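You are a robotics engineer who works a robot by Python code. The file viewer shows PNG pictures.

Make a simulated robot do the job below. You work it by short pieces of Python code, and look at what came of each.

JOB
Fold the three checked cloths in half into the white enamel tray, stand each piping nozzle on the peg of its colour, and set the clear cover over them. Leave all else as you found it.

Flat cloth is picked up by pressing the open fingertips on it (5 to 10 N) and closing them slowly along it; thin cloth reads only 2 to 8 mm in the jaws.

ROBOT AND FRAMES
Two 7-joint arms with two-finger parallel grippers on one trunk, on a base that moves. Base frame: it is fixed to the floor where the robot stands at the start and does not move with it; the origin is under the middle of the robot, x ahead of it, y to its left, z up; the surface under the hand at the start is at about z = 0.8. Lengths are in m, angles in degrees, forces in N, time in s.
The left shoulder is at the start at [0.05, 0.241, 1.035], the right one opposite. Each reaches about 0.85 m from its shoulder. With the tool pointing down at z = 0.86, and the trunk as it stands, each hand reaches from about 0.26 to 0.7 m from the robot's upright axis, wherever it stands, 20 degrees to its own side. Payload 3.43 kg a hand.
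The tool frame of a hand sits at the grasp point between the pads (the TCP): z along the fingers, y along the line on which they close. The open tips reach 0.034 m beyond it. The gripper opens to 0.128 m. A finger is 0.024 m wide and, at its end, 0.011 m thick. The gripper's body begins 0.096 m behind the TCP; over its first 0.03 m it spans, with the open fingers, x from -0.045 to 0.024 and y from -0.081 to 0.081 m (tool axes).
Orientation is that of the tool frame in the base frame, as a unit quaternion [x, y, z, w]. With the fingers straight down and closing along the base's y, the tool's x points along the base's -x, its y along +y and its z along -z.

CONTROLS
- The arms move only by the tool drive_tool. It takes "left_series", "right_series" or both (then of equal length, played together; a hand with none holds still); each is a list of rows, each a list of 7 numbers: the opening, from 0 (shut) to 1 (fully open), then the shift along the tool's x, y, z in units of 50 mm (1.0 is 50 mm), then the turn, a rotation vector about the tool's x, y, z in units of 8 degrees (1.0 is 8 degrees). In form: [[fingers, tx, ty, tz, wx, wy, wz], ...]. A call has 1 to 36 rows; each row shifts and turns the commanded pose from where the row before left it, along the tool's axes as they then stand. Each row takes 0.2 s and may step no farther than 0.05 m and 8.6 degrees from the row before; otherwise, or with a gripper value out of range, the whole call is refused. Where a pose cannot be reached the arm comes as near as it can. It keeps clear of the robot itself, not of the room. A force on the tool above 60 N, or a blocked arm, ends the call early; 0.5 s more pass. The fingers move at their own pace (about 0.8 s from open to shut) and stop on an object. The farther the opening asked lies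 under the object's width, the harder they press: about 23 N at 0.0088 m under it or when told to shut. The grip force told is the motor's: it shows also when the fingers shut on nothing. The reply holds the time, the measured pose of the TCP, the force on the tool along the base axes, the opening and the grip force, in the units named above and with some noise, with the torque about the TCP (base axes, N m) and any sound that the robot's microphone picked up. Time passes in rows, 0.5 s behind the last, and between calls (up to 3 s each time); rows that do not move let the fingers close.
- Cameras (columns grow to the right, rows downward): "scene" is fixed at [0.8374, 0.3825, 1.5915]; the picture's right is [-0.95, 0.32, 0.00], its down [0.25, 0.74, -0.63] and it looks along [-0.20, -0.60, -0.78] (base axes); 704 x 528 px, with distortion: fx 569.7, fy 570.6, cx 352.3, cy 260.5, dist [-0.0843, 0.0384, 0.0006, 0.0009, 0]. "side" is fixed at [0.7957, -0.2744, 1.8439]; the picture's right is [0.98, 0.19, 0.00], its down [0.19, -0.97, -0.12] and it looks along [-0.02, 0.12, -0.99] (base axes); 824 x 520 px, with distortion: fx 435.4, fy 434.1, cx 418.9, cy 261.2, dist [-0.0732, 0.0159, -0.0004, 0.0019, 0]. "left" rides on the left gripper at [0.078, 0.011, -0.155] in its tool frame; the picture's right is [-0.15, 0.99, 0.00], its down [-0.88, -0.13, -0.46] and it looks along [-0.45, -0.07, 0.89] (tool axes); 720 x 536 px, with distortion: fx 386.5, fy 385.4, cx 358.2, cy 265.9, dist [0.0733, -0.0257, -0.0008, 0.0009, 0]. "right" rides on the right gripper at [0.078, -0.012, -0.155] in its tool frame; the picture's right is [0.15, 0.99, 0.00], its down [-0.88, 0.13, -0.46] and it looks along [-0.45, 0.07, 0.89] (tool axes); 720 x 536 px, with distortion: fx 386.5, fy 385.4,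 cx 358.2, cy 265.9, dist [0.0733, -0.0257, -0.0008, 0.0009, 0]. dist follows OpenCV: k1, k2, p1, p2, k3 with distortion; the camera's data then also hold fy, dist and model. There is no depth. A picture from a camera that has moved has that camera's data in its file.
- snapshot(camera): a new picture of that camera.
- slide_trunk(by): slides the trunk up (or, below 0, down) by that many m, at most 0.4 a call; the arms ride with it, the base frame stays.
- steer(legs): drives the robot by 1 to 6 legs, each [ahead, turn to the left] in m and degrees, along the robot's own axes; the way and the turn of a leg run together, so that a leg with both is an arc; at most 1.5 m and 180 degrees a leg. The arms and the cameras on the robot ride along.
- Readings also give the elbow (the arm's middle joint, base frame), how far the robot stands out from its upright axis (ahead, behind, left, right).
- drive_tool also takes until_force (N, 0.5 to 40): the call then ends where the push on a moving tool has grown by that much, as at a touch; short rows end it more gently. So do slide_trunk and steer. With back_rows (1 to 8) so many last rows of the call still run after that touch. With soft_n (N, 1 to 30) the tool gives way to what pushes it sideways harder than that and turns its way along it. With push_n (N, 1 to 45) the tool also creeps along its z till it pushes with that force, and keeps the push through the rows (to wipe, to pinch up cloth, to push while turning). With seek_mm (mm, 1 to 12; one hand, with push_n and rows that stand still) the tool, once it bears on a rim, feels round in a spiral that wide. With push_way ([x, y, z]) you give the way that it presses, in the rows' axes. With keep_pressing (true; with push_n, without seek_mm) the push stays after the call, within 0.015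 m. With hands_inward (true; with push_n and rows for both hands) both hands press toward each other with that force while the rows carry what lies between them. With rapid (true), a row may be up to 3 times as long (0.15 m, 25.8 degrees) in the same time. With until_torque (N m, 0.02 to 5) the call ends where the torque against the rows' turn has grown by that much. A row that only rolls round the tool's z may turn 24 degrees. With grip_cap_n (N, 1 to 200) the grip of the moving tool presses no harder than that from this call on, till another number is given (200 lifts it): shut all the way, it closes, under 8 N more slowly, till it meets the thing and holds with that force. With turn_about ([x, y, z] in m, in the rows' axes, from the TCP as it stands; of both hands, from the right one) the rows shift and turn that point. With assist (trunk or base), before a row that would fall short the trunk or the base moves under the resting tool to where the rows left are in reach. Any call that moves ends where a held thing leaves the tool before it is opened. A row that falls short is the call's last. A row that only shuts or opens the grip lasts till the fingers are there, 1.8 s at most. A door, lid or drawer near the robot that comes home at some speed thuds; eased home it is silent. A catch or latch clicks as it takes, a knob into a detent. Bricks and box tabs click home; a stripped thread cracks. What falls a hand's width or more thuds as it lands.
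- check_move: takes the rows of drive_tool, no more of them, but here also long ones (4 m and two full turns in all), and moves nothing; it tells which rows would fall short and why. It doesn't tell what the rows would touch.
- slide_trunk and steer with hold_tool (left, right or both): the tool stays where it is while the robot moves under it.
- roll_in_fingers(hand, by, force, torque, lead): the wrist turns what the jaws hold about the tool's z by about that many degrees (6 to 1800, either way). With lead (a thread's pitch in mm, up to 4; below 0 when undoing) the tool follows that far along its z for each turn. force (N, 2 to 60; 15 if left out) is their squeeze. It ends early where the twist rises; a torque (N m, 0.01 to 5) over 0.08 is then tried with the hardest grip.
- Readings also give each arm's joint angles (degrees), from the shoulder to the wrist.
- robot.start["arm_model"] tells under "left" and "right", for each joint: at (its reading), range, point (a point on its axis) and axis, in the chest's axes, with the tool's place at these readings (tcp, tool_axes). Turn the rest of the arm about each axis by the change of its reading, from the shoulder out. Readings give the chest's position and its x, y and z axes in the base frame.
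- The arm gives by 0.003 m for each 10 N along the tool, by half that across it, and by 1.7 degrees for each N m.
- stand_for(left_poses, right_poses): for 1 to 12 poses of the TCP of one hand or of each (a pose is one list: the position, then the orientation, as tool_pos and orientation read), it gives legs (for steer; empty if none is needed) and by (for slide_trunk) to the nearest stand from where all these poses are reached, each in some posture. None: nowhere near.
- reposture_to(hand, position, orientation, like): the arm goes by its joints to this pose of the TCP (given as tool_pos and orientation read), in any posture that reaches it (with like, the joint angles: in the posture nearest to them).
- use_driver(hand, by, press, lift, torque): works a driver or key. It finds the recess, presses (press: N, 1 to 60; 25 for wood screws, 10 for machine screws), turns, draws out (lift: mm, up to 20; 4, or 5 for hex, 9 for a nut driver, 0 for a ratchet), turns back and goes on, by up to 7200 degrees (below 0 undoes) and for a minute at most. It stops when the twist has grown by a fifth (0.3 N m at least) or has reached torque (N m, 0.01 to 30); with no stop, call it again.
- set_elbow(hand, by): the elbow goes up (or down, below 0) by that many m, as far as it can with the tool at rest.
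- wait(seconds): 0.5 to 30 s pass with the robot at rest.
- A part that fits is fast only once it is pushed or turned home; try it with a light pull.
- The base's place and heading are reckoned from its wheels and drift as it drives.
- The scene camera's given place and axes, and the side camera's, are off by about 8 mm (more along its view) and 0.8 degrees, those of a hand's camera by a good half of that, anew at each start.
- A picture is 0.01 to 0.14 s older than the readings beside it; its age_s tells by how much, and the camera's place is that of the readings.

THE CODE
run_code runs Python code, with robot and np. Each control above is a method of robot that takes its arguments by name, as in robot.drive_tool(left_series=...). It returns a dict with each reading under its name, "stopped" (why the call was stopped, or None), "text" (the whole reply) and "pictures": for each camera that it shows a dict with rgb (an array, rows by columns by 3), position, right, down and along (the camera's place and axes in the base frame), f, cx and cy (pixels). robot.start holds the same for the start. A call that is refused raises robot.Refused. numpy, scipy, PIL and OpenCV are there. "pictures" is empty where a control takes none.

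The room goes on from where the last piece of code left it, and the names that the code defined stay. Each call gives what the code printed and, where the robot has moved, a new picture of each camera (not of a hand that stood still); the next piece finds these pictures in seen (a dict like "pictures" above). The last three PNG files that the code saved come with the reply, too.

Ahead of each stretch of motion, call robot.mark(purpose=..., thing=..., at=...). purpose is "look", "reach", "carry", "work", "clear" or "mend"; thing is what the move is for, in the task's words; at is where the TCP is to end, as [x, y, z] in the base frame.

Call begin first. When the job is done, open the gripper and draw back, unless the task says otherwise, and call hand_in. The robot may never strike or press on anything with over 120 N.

Request:
begin()

```text
The code runs in /workdir/runs/start0.
clock: 0.0
left_tool_pos: [0.4679, 0.1018, 1.0785]
left_orientation: [-0.001, 1.0, -0.001, 0.0]
left_wrist_force: [0.0, 0.0, 0.0]
left_torque: [0.0, 0.0, 0.0]
left_opening: 0.128
left_grip_force: 0.1
left_joint angles: [138.4, 16.0, -115.4, 70.5, -44.1, 98.4, -132.6]
left_elbow: [0.258, 0.309, 1.256]
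right_tool_pos: [0.4744, -0.3438, 1.0842]
right_orientation: [0.001, 1.0, 0.0, 0.0]
right_wrist_force: [0.0, 0.0, 0.0]
right_torque: [0.0, 0.0, 0.0]
right_opening: 0.128
right_grip_force: 0.1
right_joint angles: [144.0, 41.1, -126.3, 70.5, -55.3, 106.2, -158.4]
right_elbow: [0.203, -0.433, 1.226]
trunk travel left (down, up): [-0.207, 0.194]
robot x, y, heading: [-0.0025, 0.0006, -0.0]
stands out: [0.52, 0.28, 0.38, 0.5]
chest position: [-0.0, 0.0, 1.0353]
chest axes: [[1.0, 0.0, 0.0], [0.0, 1.0, 0.0], [0.0, 0.0, 1.0]]
at 0 s; pictures: scene, right, left, side
```

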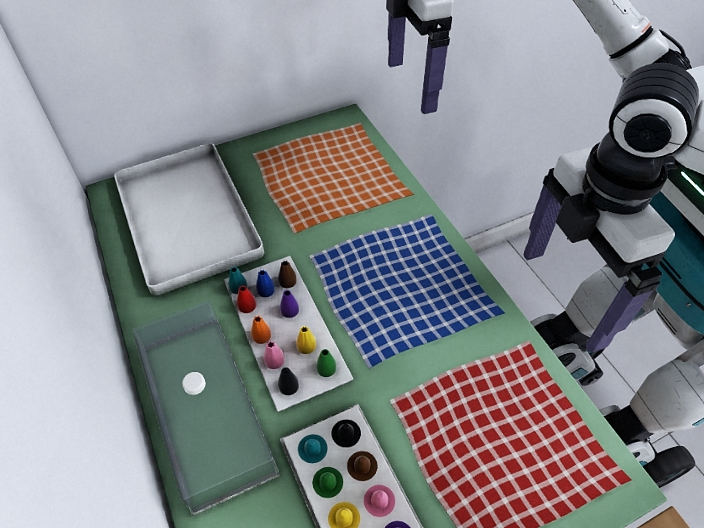

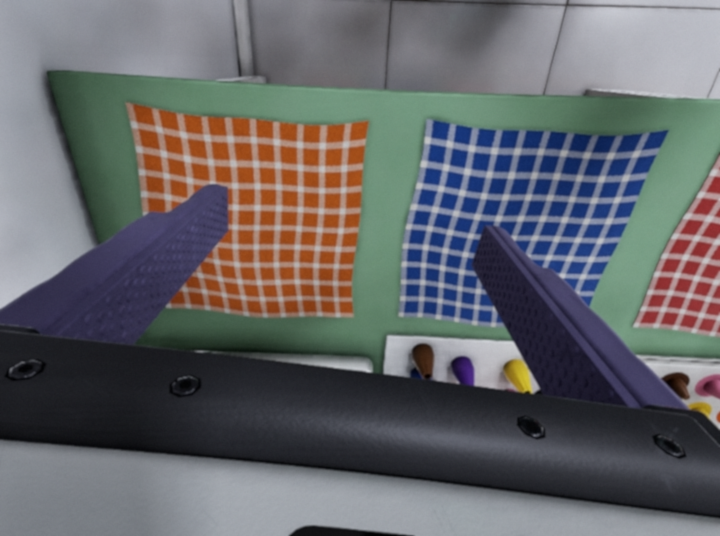

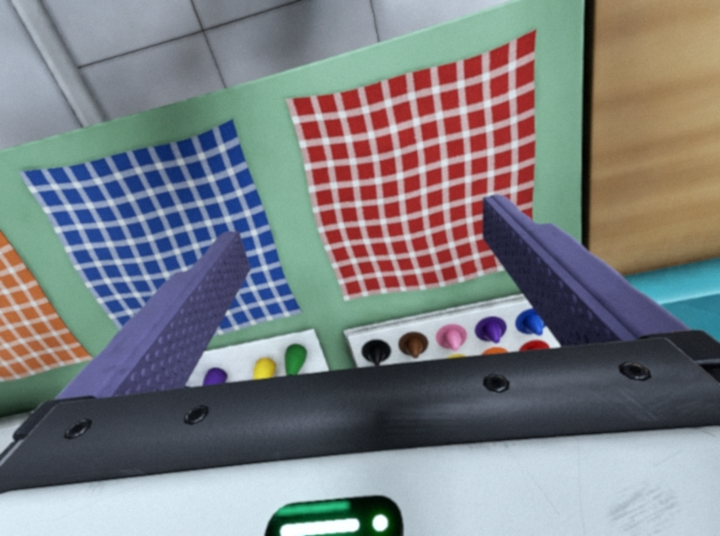

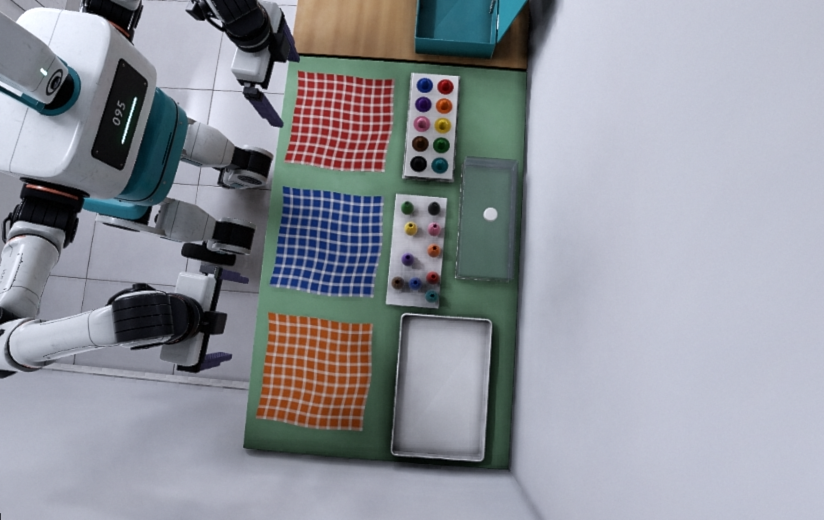

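```python
import cv2, json
from PIL import Image
S=robot.start
print(S.keys())
for k,v in S.items():
    if k not in('pictures',): print(k, v)
for k,p in S['pictures'].items():
    print(k,{a:(b if a!='rgb' else b.shape) for a,b in p.items()})
def crop(p,x0,y0,x1,y1,s,name):
    im=p['rgb'] if isinstance(p,dict) else p
    c=cv2.resize(np.ascontiguousarray(im[y0:y1,x0:x1]),None,fx=s,fy=s,interpolation=cv2.INTER_CUBIC)
    Image.fromarray(c).save(name)
P=S['pictures']
crop(P['side'],230,40,550,480,3,'a.png')
crop(P['scene'],100,230,440,528,3.5,'b.png')
```

```text
dict_keys(['stopped', 'text', 'clock', 'left_tool_pos', 'left_orientation', 'left_wrist_force', 'left_torque', 'left_opening', 'left_grip_force', 'left_joint angles', 'left_elbow', 'right_tool_pos', 'right_orientation', 'right_wrist_force', 'right_torque', 'right_opening', 'right_grip_force', 'right_joint angles', 'right_elbow', 'trunk travel left (down, up)', 'robot x, y, heading', 'stands out', 'chest position', 'chest axes', 'pictures', 'arm_model'])
stopped None
text clock: 0.0
left_tool_pos: [0.4679, 0.1018, 1.0785]
left_orientation: [-0.001, 1.0, -0.001, 0.0]
left_wrist_force: [0.0, 0.0, 0.0]
left_torque: [0.0, 0.0, 0.0]
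left_opening: 0.128
left_grip_force: 0.1
left_joint angles: [138.4, 16.0, -115.4, 70.5, -44.1, 98.4, -132.6]
left_elbow: [0.258, 0.309, 1.256]
right_tool_pos: [0.4744, -0.3438, 1.0842]
right_orientation: [0.001, 1.0, 0.0, 0.0]
right_wrist_force: [0.0, 0.0, 0.0]
right_torque: [0.0, 0.0, 0.0]
right_opening: 0.128
right_grip_force: 0.1
right_joint angles: [144.0, 41.1, -126.3, 70.5, -55.3, 106.2, -158.4]
right_elbow: [0.203, -0.433, 1.226]
trunk travel left (down, up): [-0.207, 0.194]
robot x, y, heading: [-0.0025, 0.0006, -0.0]
stands out: [0.52, 0.28, 0.38, 0.5]
chest position: [-0.0, 0.0, 1.0353]
chest axes: [[1.0, 0.0, 0.0], [0.0, 1.0, 0.0], [0.0, 0.0, 1.0]]
clock 0.0
left_tool_pos [0.4679, 0.1018, 1.0785]
left_orientation [-0.001, 1.0, -0.001, 0.0]
left_wrist_force [0.0, 0.0, 0.0]
left_torque [0.0, 0.0, 0.0]
left_opening 0.128
left_grip_force 0.1
left_joint angles [138.4, 16.0, -115.4, 70.5, -44.1, 98.4, -132.6]
left_elbow [0.258, 0.309, 1.256]
right_tool_pos [0.4744, -0.3438, 1.0842]
right_orientation [0.001, 1.0, 0.0, 0.0]
right_wrist_force [0.0, 0.0, 0.0]
right_torque [0.0, 0.0, 0.0]
right_opening 0.128
right_grip_force 0.1
right_joint angles [144.0, 41.1, -126.3, 70.5, -55.3, 106.2, -158.4]
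right_elbow [0.203, -0.433, 1.226]
trunk travel left (down, up) [-0.207, 0.194]
robot x, y, heading [-0.0025, 0.0006, -0.0]
stands out [0.52, 0.28, 0.38, 0.5]
chest position [-0.0, 0.0, 1.0353]
chest axes [[1.0, 0.0, 0.0], [0.0, 1.0, 0.0], [0.0, 0.0, 1.0]]
arm_model {'left': {'at': [138.39, 15.95, -115.4, 70.45, -44.05, 98.4, -132.64], 'range': [[-66.0, 170.0], [-23.0, 147.0], [-147.0, 147.0], [2.0, 144.0], [-164.0, 164.0], [-115.0, 115.0], [-172.0, 172.0]], 'point': [[0.05, 0.1768, 0.0], [0.05, 0.2412, 0.0], [0.1094, 0.2667, 0.0669], [0.2577, 0.309, 0.2209], [0.3309, 0.2502, 0.2492], [0.4678, 0.102, 0.2792], [0.4678, 0.102, 0.2242]], 'axis': [[0.0, -1.0, 0.0], [-0.7477, 0.0, 0.6641], [-0.6385, -0.2748, -0.7189], [0.5971, 0.4124, -0.688], [-0.6712, 0.7265, -0.147], [0.7346, 0.6785, -0.0004], [-0.0003, 0.0009, 1.0]], 'slides': [False, False, False, False, False, False, False], 'tcp': [0.4679, 0.1018, 0.0432], 'tool_axes': [[-1.0, -0.0016, -0.0003], [-0.0016, 1.0, -0.0009], [0.0003, -0.0009, -1.0]]}, 'right': {'at': [143.97, 41.14, -126.35, 70.5, -55.25, 106.16, -158.42], 'range': [[-66.0, 170.0], [-23.0, 147.0], [-147.0, 147.0], [2.0, 144.0], [-164.0, 164.0], [-115.0, 115.0], [-172.0, 172.0]], 'point': [[0.05, -0.1767, 0.0], [0.05, -0.2411, 0.0], [0.0912, -0.3023, 0.0566], [0.2031, -0.433, 0.1904], [0.292, -0.4156, 0.2281], [0.4743, -0.3438, 0.2849], [0.4743, -0.3438, 0.2299]], 'axis': [[0.0, -1.0, 0.0], [0.8087, 0.0, -0.5883], [0.443, -0.658, 0.609], [-0.4219, 0.4463, 0.7892], [0.8935, 0.3522, 0.2786], [-0.3667, 0.9303, 0.0001], [0.0003, 0.0002, -1.0]], 'slides': [False, False, False, False, False, False, False], 'tcp': [0.4743, -0.3438, 0.0489], 'tool_axes': [[-1.0, 0.0012, -0.0003], [0.0012, 1.0, 0.0002], [0.0003, 0.0002, -1.0]]}}
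scene {'position': array([0.8374, 0.3825, 1.5915]), 'right': array([-0.9472,  0.3207,  0.    ]), 'down': array([ 0.249 ,  0.7353, -0.6304]), 'along': array([-0.2022, -0.5971, -0.7763]), 'f': 569.7, 'cx': 352.3, 'cy': 260.5, 'fy': 570.6, 'dist': array([-0.0843,  0.0384,  0.0006,  0.0009,  0.    ]), 'model': 'radial', 'age_s': 0.059, 'rgb': (528, 704, 3)}
right {'position': array([ 0.3962, -0.3545,  1.2388]), 'right': array([-0.1461,  0.9893, -0.0017]), 'down': array([0.8813, 0.1309, 0.4542]), 'along': array([ 0.4495,  0.0648, -0.8909]), 'f': 386.5, 'cx': 358.2, 'cy': 265.9, 'fy': 385.4, 'dist': array([ 0.0733, -0.0257, -0.0008,  0.0009,  0.    ]), 'model': 'radial', 'age_s': 0.052, 'rgb': (536, 720, 3)}
left {'position': array([0.3899, 0.1137, 1.2337]), 'right': array([ 0.1438,  0.9896, -0.0033]), 'down': array([ 0.8815, -0.1266,  0.4548]), 'along': array([ 0.4497, -0.0683, -0.8906]), 'f': 386.5, 'cx': 358.2, 'cy': 265.9, 'fy': 385.4, 'dist': array([ 0.0733, -0.0257, -0.0008,  0.0009,  0.    ]), 'model': 'radial', 'age_s': 0.025, 'rgb': (536, 720, 3)}
side {'position': array([ 0.7957, -0.2744,  1.8439]), 'right': array([0.982 , 0.1886, 0.    ]), 'down': array([ 0.1873, -0.9749, -0.1201]), 'along': array([-0.0227,  0.118 , -0.9928]), 'f': 435.4, 'cx': 418.9, 'cy': 261.2, 'fy': 434.1, 'dist': array([-0.0732,  0.0159, -0.0004,  0.0019,  0.    ]), 'model': 'radial', 'age_s': 0.063, 'rgb': (520, 824, 3)}
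at 0 s; pictures: a.png, b.png
```

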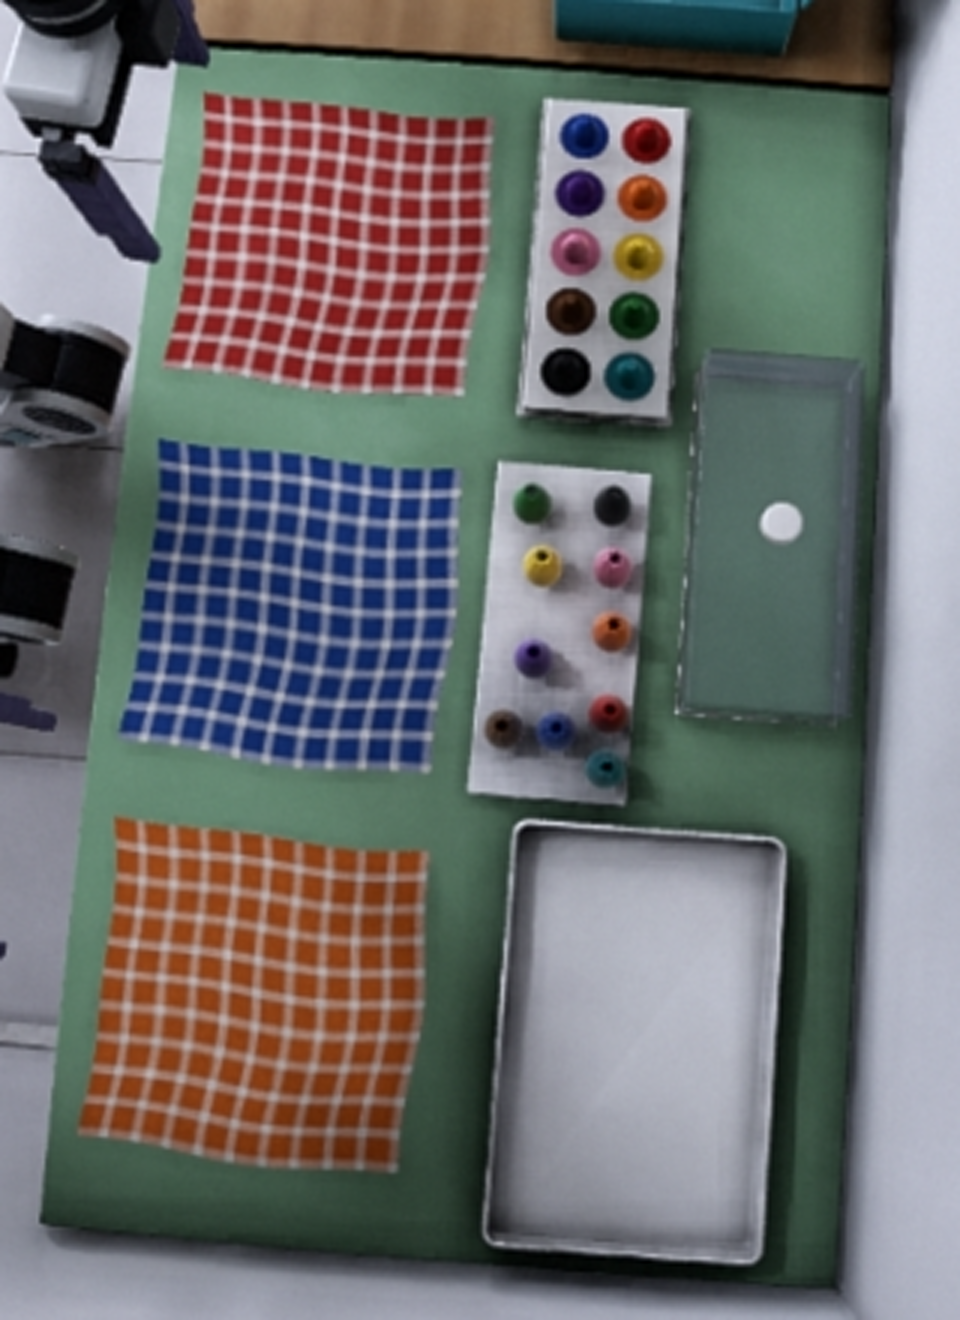

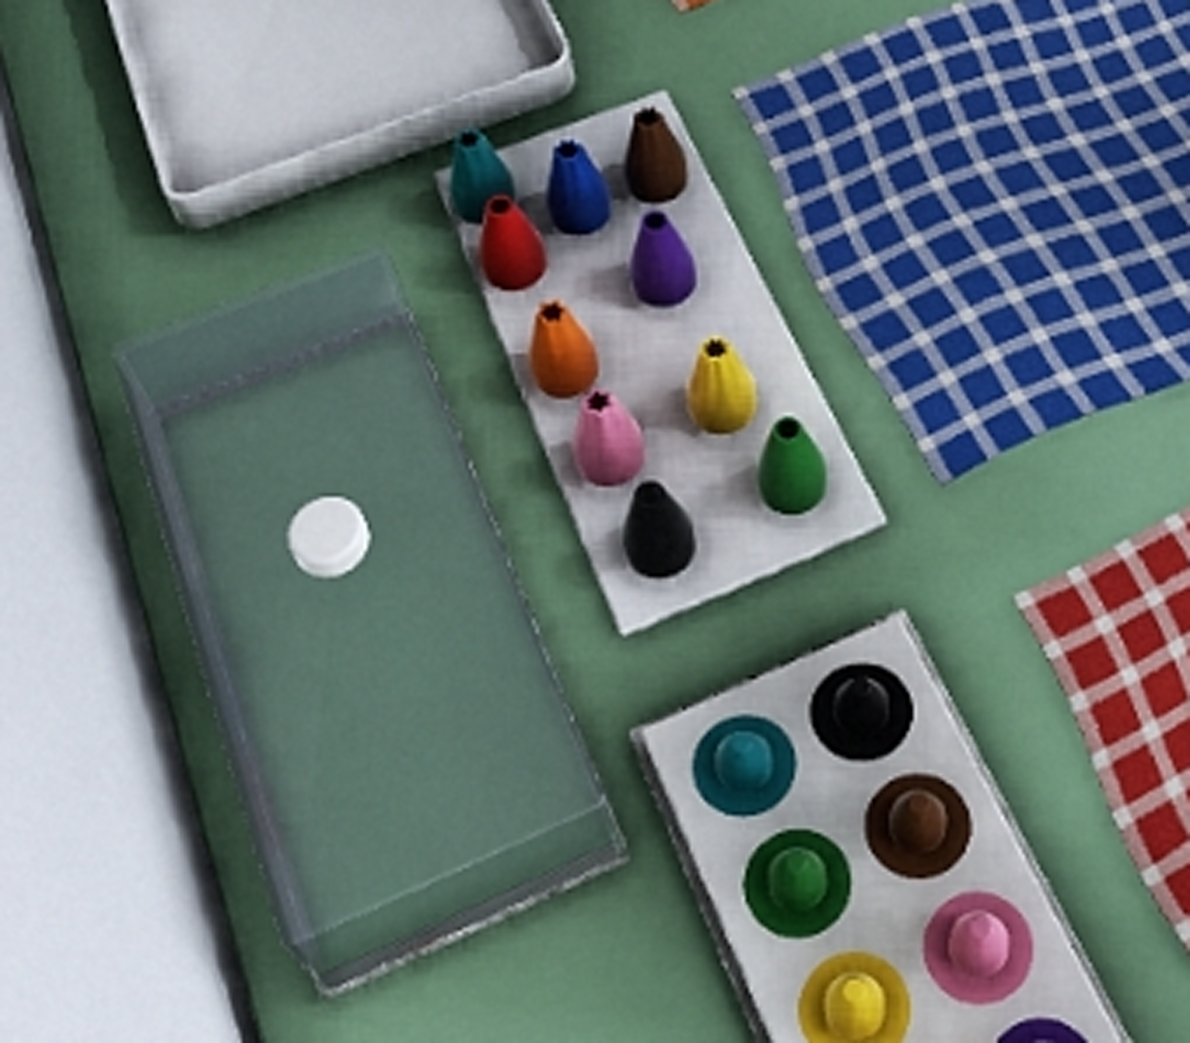

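```python
from scipy.spatial.transform import Rotation as Rot
from scipy.optimize import least_squares
np.set_printoptions(precision=4,suppress=True,linewidth=160)
def Kof(p): return np.array([[p['f'],0,p['cx']],[0,p.get('fy',p['f']),p['cy']],[0,0,1.]])
def Rof(p):
    R=np.array([p['right'],p['down'],p['along']],float).T
    u,s,vt=np.linalg.svd(R); return u@vt
def ray(p,uv):
    n=cv2.undistortPointsIter(np.array([[uv]],float),Kof(p),np.array(p['dist'],float),None,None,(3,50,1e-9))[0,0]
    d=Rof(p)@np.array([n[0],n[1],1.]); return np.array(p['position'],float),d/np.linalg.norm(d)
def onz(p,uv,z):
    o,d=ray(p,uv); return o+d*(z-o[2])/d[2]
def proj(p,X):
    X=np.atleast_2d(np.array(X,float)); c=(X-p['position'])@Rof(p)
    x=c[:,0]/c[:,2]; y=c[:,1]/c[:,2]; k1,k2,p1,p2,k3=p['dist']; r2=x*x+y*y
    f=1+k1*r2+k2*r2*r2+k3*r2**3
    xd=x*f+2*p1*x*y+p2*(r2+2*x*x); yd=y*f+p1*(r2+2*y*y)+2*p2*x*y
    o=np.stack([p['f']*xd+p['cx'],p.get('fy',p['f'])*yd+p['cy']],1)
    return o[0] if len(o)==1 else o
def tri(obs):
    A=np.zeros((3,3));b=np.zeros(3)
    for p,uv in obs:
        o,d=ray(p,uv);M=np.eye(3)-np.outer(d,d);A+=M;b+=M@o
    X=np.linalg.solve(A,b)
    return X,[np.round(proj(p,X)-uv,1) for p,uv in obs]
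def gridcrop(p,x0,y0,x1,y1,s,name,step=10,pts=None):
    im=p['rgb'] if isinstance(p,dict) else p
    c=cv2.resize(np.ascontiguousarray(im[y0:y1,x0:x1]),None,fx=s,fy=s,interpolation=cv2.INTER_CUBIC)
    if step:
      for x in range((x0//step+1)*step,x1,step):
        X=int((x-x0+.5)*s); cv2.line(c,(X,0),(X,8),(255,255,0),1); cv2.putText(c,str(x),(X-12,20),0,.35,(255,255,0),1)
      for y in range((y0//step+1)*step,y1,step):
        Y=int((y-y0+.5)*s); cv2.line(c,(0,Y),(8,Y),(255,255,0),1); cv2.putText(c,str(y),(10,Y+4),0,.35,(255,255,0),1)
    if pts is not None:
        for u,v in np.atleast_2d(pts):
            cv2.drawMarker(c,(int(round((u-x0+.5)*s-.5)),int(round((v-y0+.5)*s-.5))),(0,255,255),cv2.MARKER_CROSS,9,1)
    if name: Image.fromarray(c).save(name)
    return c
def ortho(p,z,x0,x1,y0,y1,res=0.001):
    # picture: up=+x (ahead), left=+y
    xs=np.arange(x1,x0,-res); ys=np.arange(y1,y0,-res)
    Y,X=np.meshgrid(ys,xs); pts=np.stack([X.ravel(),Y.ravel(),np.full(X.size,z)],1)
    uv=proj(p,pts).reshape(X.shape+(2,)).astype(np.float32)
    return cv2.remap(p['rgb'],uv[...,0],uv[...,1],cv2.INTER_CUBIC)
sa=lambda x,y:(230+(x+.5)/3-.5,40+(y+.5)/3-.5)
sb=lambda x,y:(100+(x+.5)/3.5-.5,230+(y+.5)/3.5-.5)
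sc,sd,L0,R0=P['scene'],P['side'],P['left'],P['right']
tests={'blue far-left':[(sd,sa(461,469)),(sc,sb(945,484)),(L0,(301,311))],
'blue far-right':[(sd,sa(431,772)),(sc,sb(733,92)),(R0,(399,316))],
'blue near-left':[(sd,sa(160,438)),(sc,(504,313)),(L0,(233,119)),(R0,(668,130))],
'blue near-right':[(sd,sa(120,738)),(sc,(432,215)),(L0,(21,171)),(R0,(427,120))],
'red far-right':[(sd,sa(464,395)),(sc,sb(1015,597)),(L0,(345,300)),(R0,(634,326))],
'red near-right':[(sd,sa(163,365)),(sc,(530,342)),(L0,(287,99))],
'or near-left':[(sd,sa(116,817)),(sc,(414,195)),(R0,(368,121))],
'or near-right':[(sd,sa(78,1134)),(sc,(361,123)),(R0,(126,102))],
'or far-left':[(sd,sa(429,851)),(sc,(296,233)),(R0,(354,317))],
'knob':[(sd,sa(781,521)),(sc,sb(328,530))],
'green tip':[(sd,sa(532,490)),(sc,sb(787,428))],
'brown tip':[(sd,sa(502,727)),(sc,sb(649,116))],
'tray nl':[(sd,sa(519,824)),(sc,sb(567,52))],
'tray fl':[(sd,sa(783,843)),(sc,sb(175,195))],
'peg board nr':[(sd,sa(517,411)),(sc,sb(900,612)),(L0,(347,331))],
}
for k,o in tests.items(): print(k,*tri(o))
Image.fromarray(ortho(sd,0.8,0.3,1.0,-0.75,0.5,0.001)).save('a.png')
Image.fromarray(ortho(sc,0.8,0.3,1.0,-0.75,0.5,0.001)).save('b.png')
```

```text
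blue far-left [ 0.6651 -0.0087  0.8024] [array([3.8, 1. ]), array([7. , 0.4]), array([-2.9,  1.2])]
blue far-right [ 0.6898 -0.2577  0.7997] [array([3.5, 1.4]), array([ 6.9, -0. ]), array([-1.6,  2.4])]
blue near-left [ 0.4165 -0.0298  0.8041] [array([4.5, 1.3]), array([8.3, 0.7]), array([-7.6, -2.2]), array([-2.3,  4.1])]
blue near-right [ 0.4393 -0.2772  0.7978] [array([4.8, 0.9]), array([6.6, 1.7]), array([-10.9,  -2. ]), array([-2.3,  3.6])]
red far-right [0.6543 0.0528 0.8032] [array([3.5, 1.2]), array([8. , 0.5]), array([-2.7,  0.2]), array([-0.7,  1.9])]
red near-right [0.4066 0.0323 0.8079] [array([5. , 0.9]), array([ 6.9, -0.7]), array([-5.6, -1.4])]
or near-left [ 0.4493 -0.3408  0.8027] [array([3.7, 1.1]), array([ 7., -1.]), array([-3.6,  4.1])]
or near-right [ 0.4718 -0.5914  0.7983] [array([3.6, 1.2]), array([6.5, 0.4]), array([-4.6,  4.8])]
or far-left [ 0.6996 -0.3187  0.8003] [array([3.1, 0.9]), array([5.7, 0.1]), array([-1.7,  2. ])]
knob [ 0.9189 -0.0246  0.8917] [array([4.1, 0.6]), array([ 6.7, -1.6])]
green tip [ 0.7306 -0.0298  0.8599] [array([4.2, 1.2]), array([ 6.7, -1.9])]
brown tip [ 0.7432 -0.214   0.8565] [array([4.2, 1.1]), array([ 5.8, -1.5])]
tray nl [ 0.7694 -0.2835  0.8362] [array([4.3, 1. ]), array([ 5.7, -1.4])]
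tray fl [ 0.97   -0.2589  0.8321] [array([3.7, 0.6]), array([ 5.2, -0.9])]
peg board nr [0.7027 0.0466 0.8084] [array([4.4, 1. ]), array([9. , 0.8]), array([-3.6,  1.8])]
at 0 s; pictures: a.png, b.png
```

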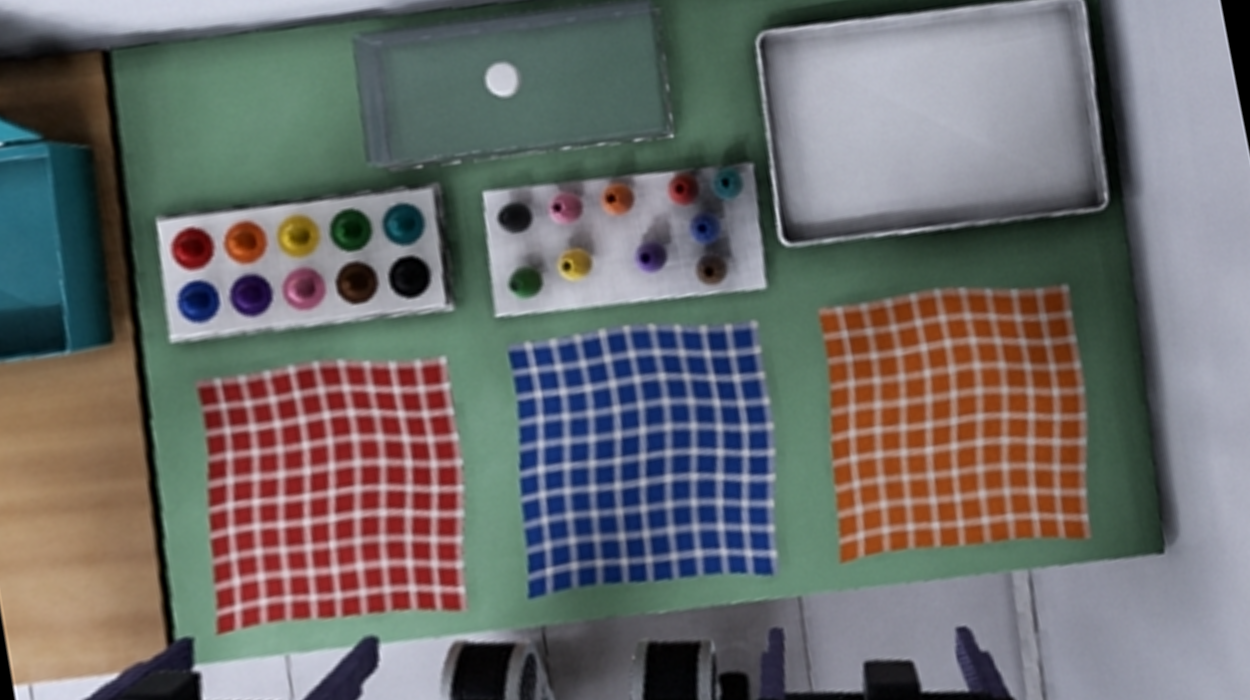

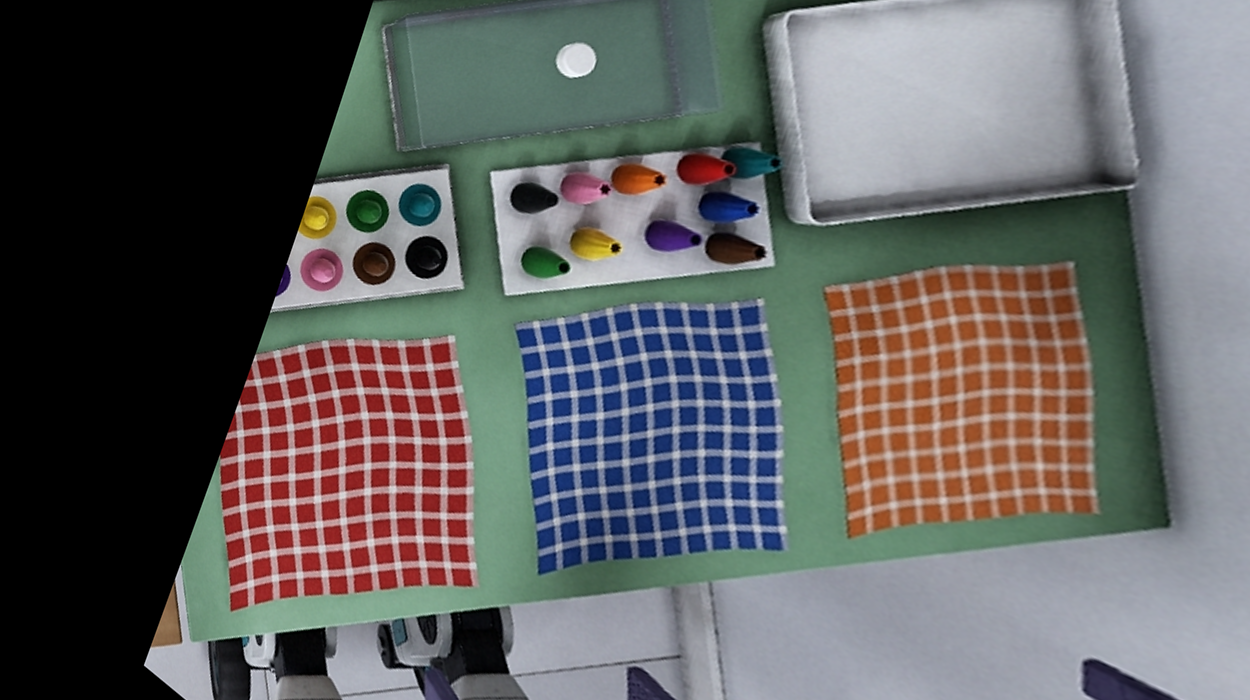

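```python
def snap(cam,n=1):
    ps=[robot.snapshot(camera=cam)['pictures'][cam] for _ in range(n)]
    p=dict(ps[-1]); 
    if n>1: p['rgb']=np.clip(np.mean([q['rgb'].astype(float) for q in ps],0)+.5,0,255).astype(np.uint8)
    return p
r=robot.snapshot(camera='side'); print(r['text'])
P0={c:snap(c,6) for c in('scene','side','left','right')}
sc,sd,L0,R0=P0['scene'],P0['side'],P0['left'],P0['right']
gridcrop(sd,0,0,330,400,3.3,'a.png',20)
gridcrop(sc,370,0,704,528,2.6,'b.png',20)
gridcrop(R0,0,0,720,420,2,'c.png',40)
```

```text
taken
at 0 s; pictures: a.png, b.png, c.png
```

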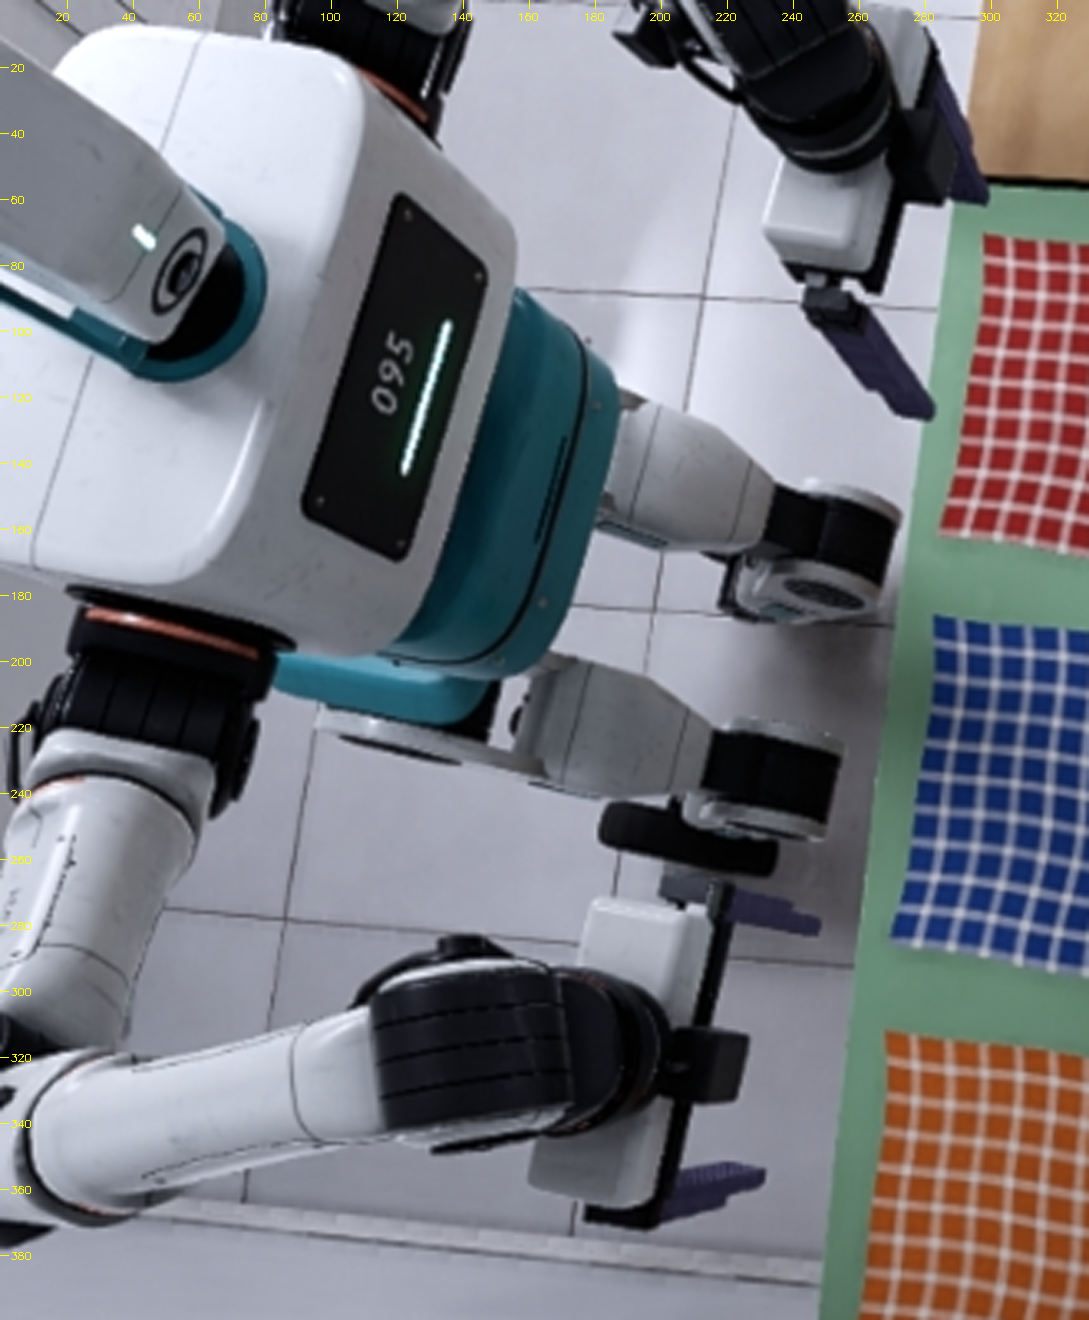

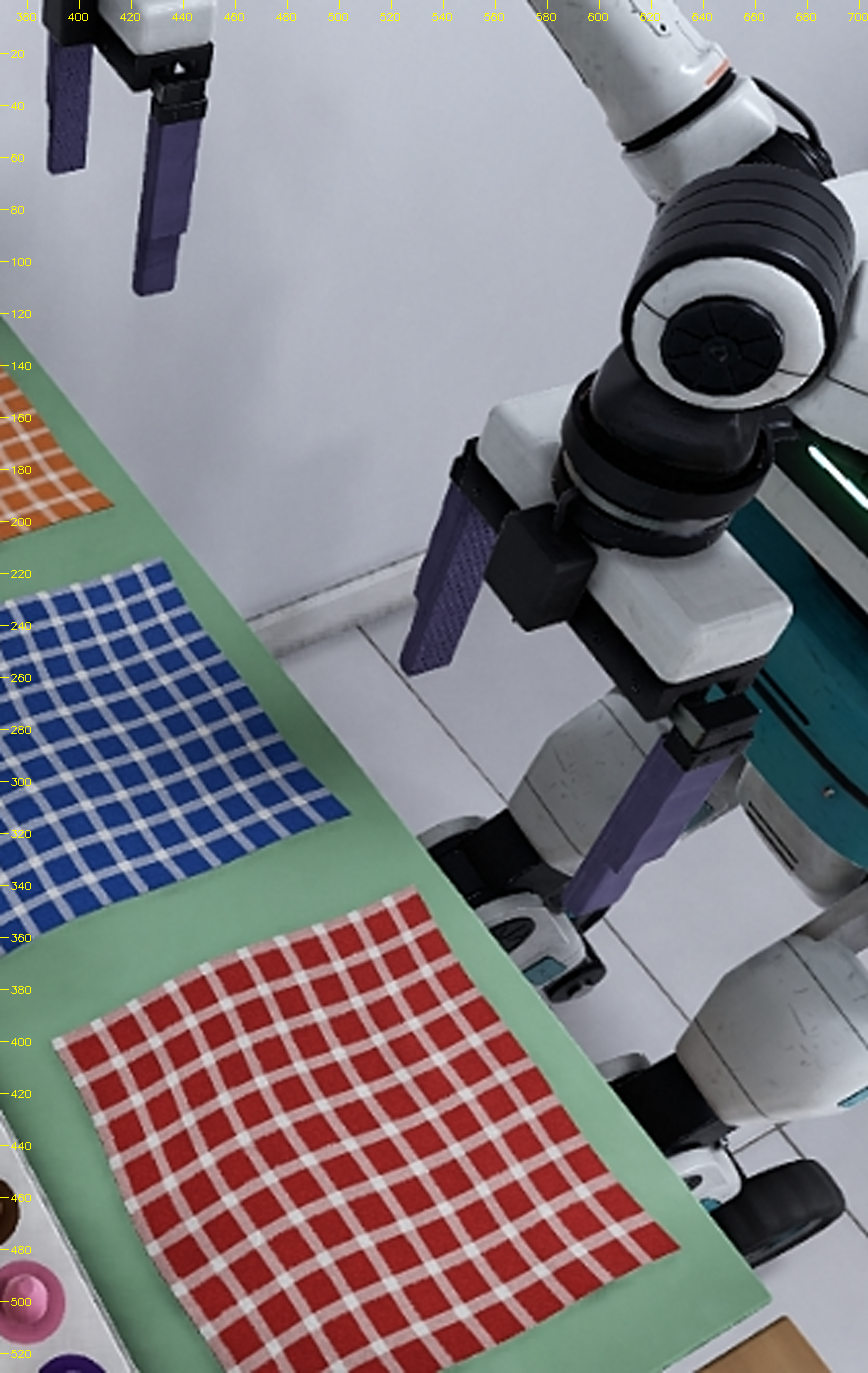

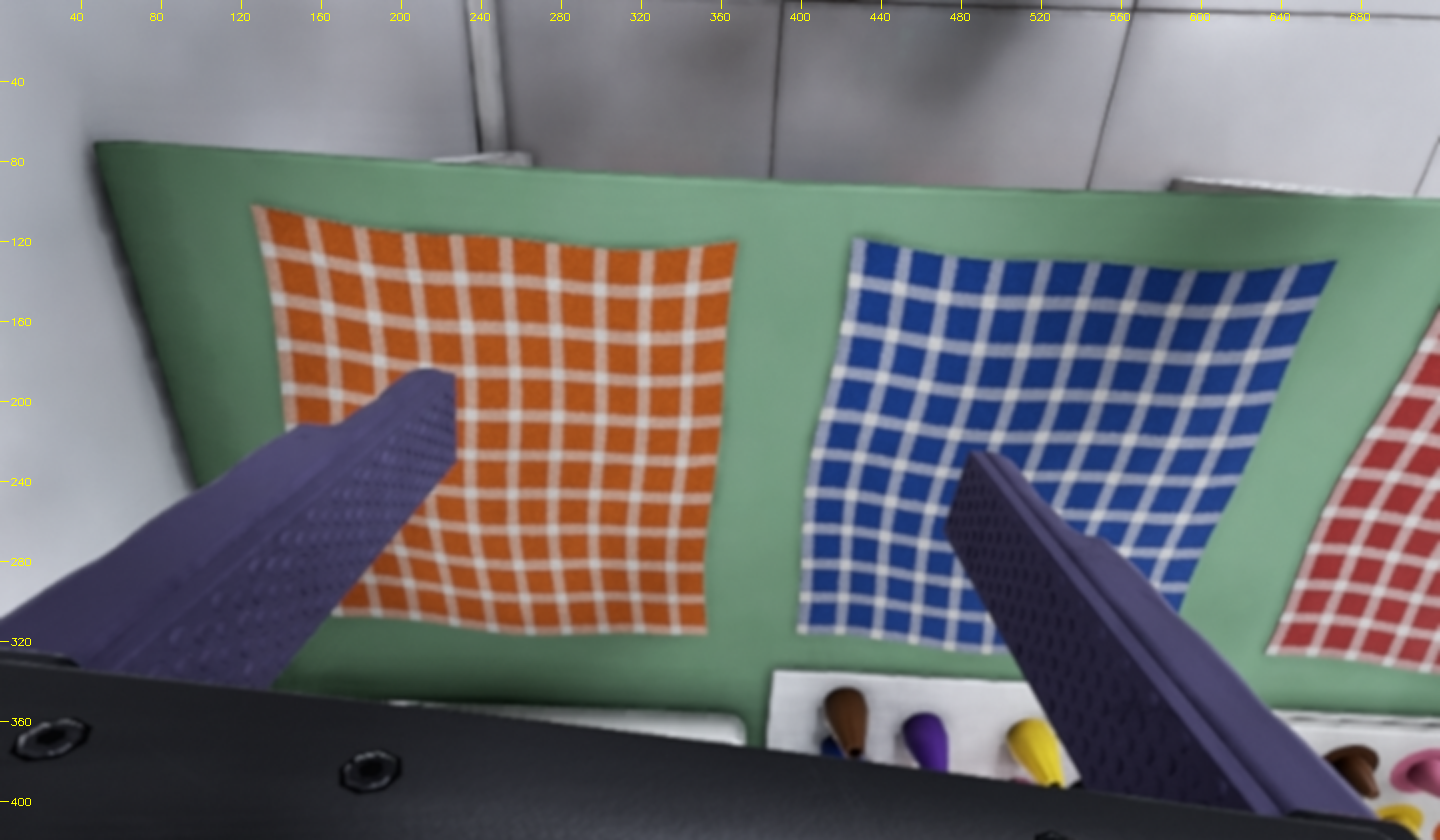

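```python
def pose(r,h): return np.array(r[h+'_tool_pos'],float),Rot.from_quat(r[h+'_orientation']).as_matrix()
def tipcorners(r,h):
    p,R=pose(r,h); o=r[h+'_opening']/2; out=[]
    for s in(-1,1):
        for yy in(o,o+0.011):
            for x in(-0.012,0.012): out.append(p+R@np.array([x,s*yy,0.034]))
    return np.array(out)
tl,tr=tipcorners(S,'left'),tipcorners(S,'right')
def tile(ims,name,cols=2):
    H=max(i.shape[0] for i in ims);W=max(i.shape[1] for i in ims)
    rows=(len(ims)+cols-1)//cols
    out=np.zeros((rows*(H+4),cols*(W+4),3),np.uint8)
    for k,i in enumerate(ims): out[(k//cols)*(H+4):(k//cols)*(H+4)+i.shape[0],(k%cols)*(W+4):(k%cols)*(W+4)+i.shape[1]]=i
    Image.fromarray(out).save(name)
def around(p,X,w,s,step=10,mark=True):
    uv=np.atleast_2d(proj(p,X)); c=np.round(uv.mean(0)).astype(int)
    H,W=p['rgb'].shape[:2]
    x0=int(np.clip(c[0]-w,0,W-2*w));y0=int(np.clip(c[1]-w,0,H-2*w))
    return gridcrop(p,x0,y0,x0+2*w,y0+2*w,s,None,step,uv if mark else None)
tile([around(L0,tl[:4],40,7),around(L0,tl[4:],40,7),around(R0,tr[:4],40,7),around(R0,tr[4:],40,7)],'a.png')
tile([around(sc,tl[:4],25,11),around(sc,tl[4:],25,11),around(sc,tr[:4],25,11),around(sc,tr[4:],25,11)],'b.png')
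tile([around(sd,tl[:4],20,14),around(sd,tl[4:],20,14),around(sd,tr[:4],20,14),around(sd,tr[4:],20,14)],'c.png')
```

```text
at 0 s; pictures: a.png, b.png, c.png
```

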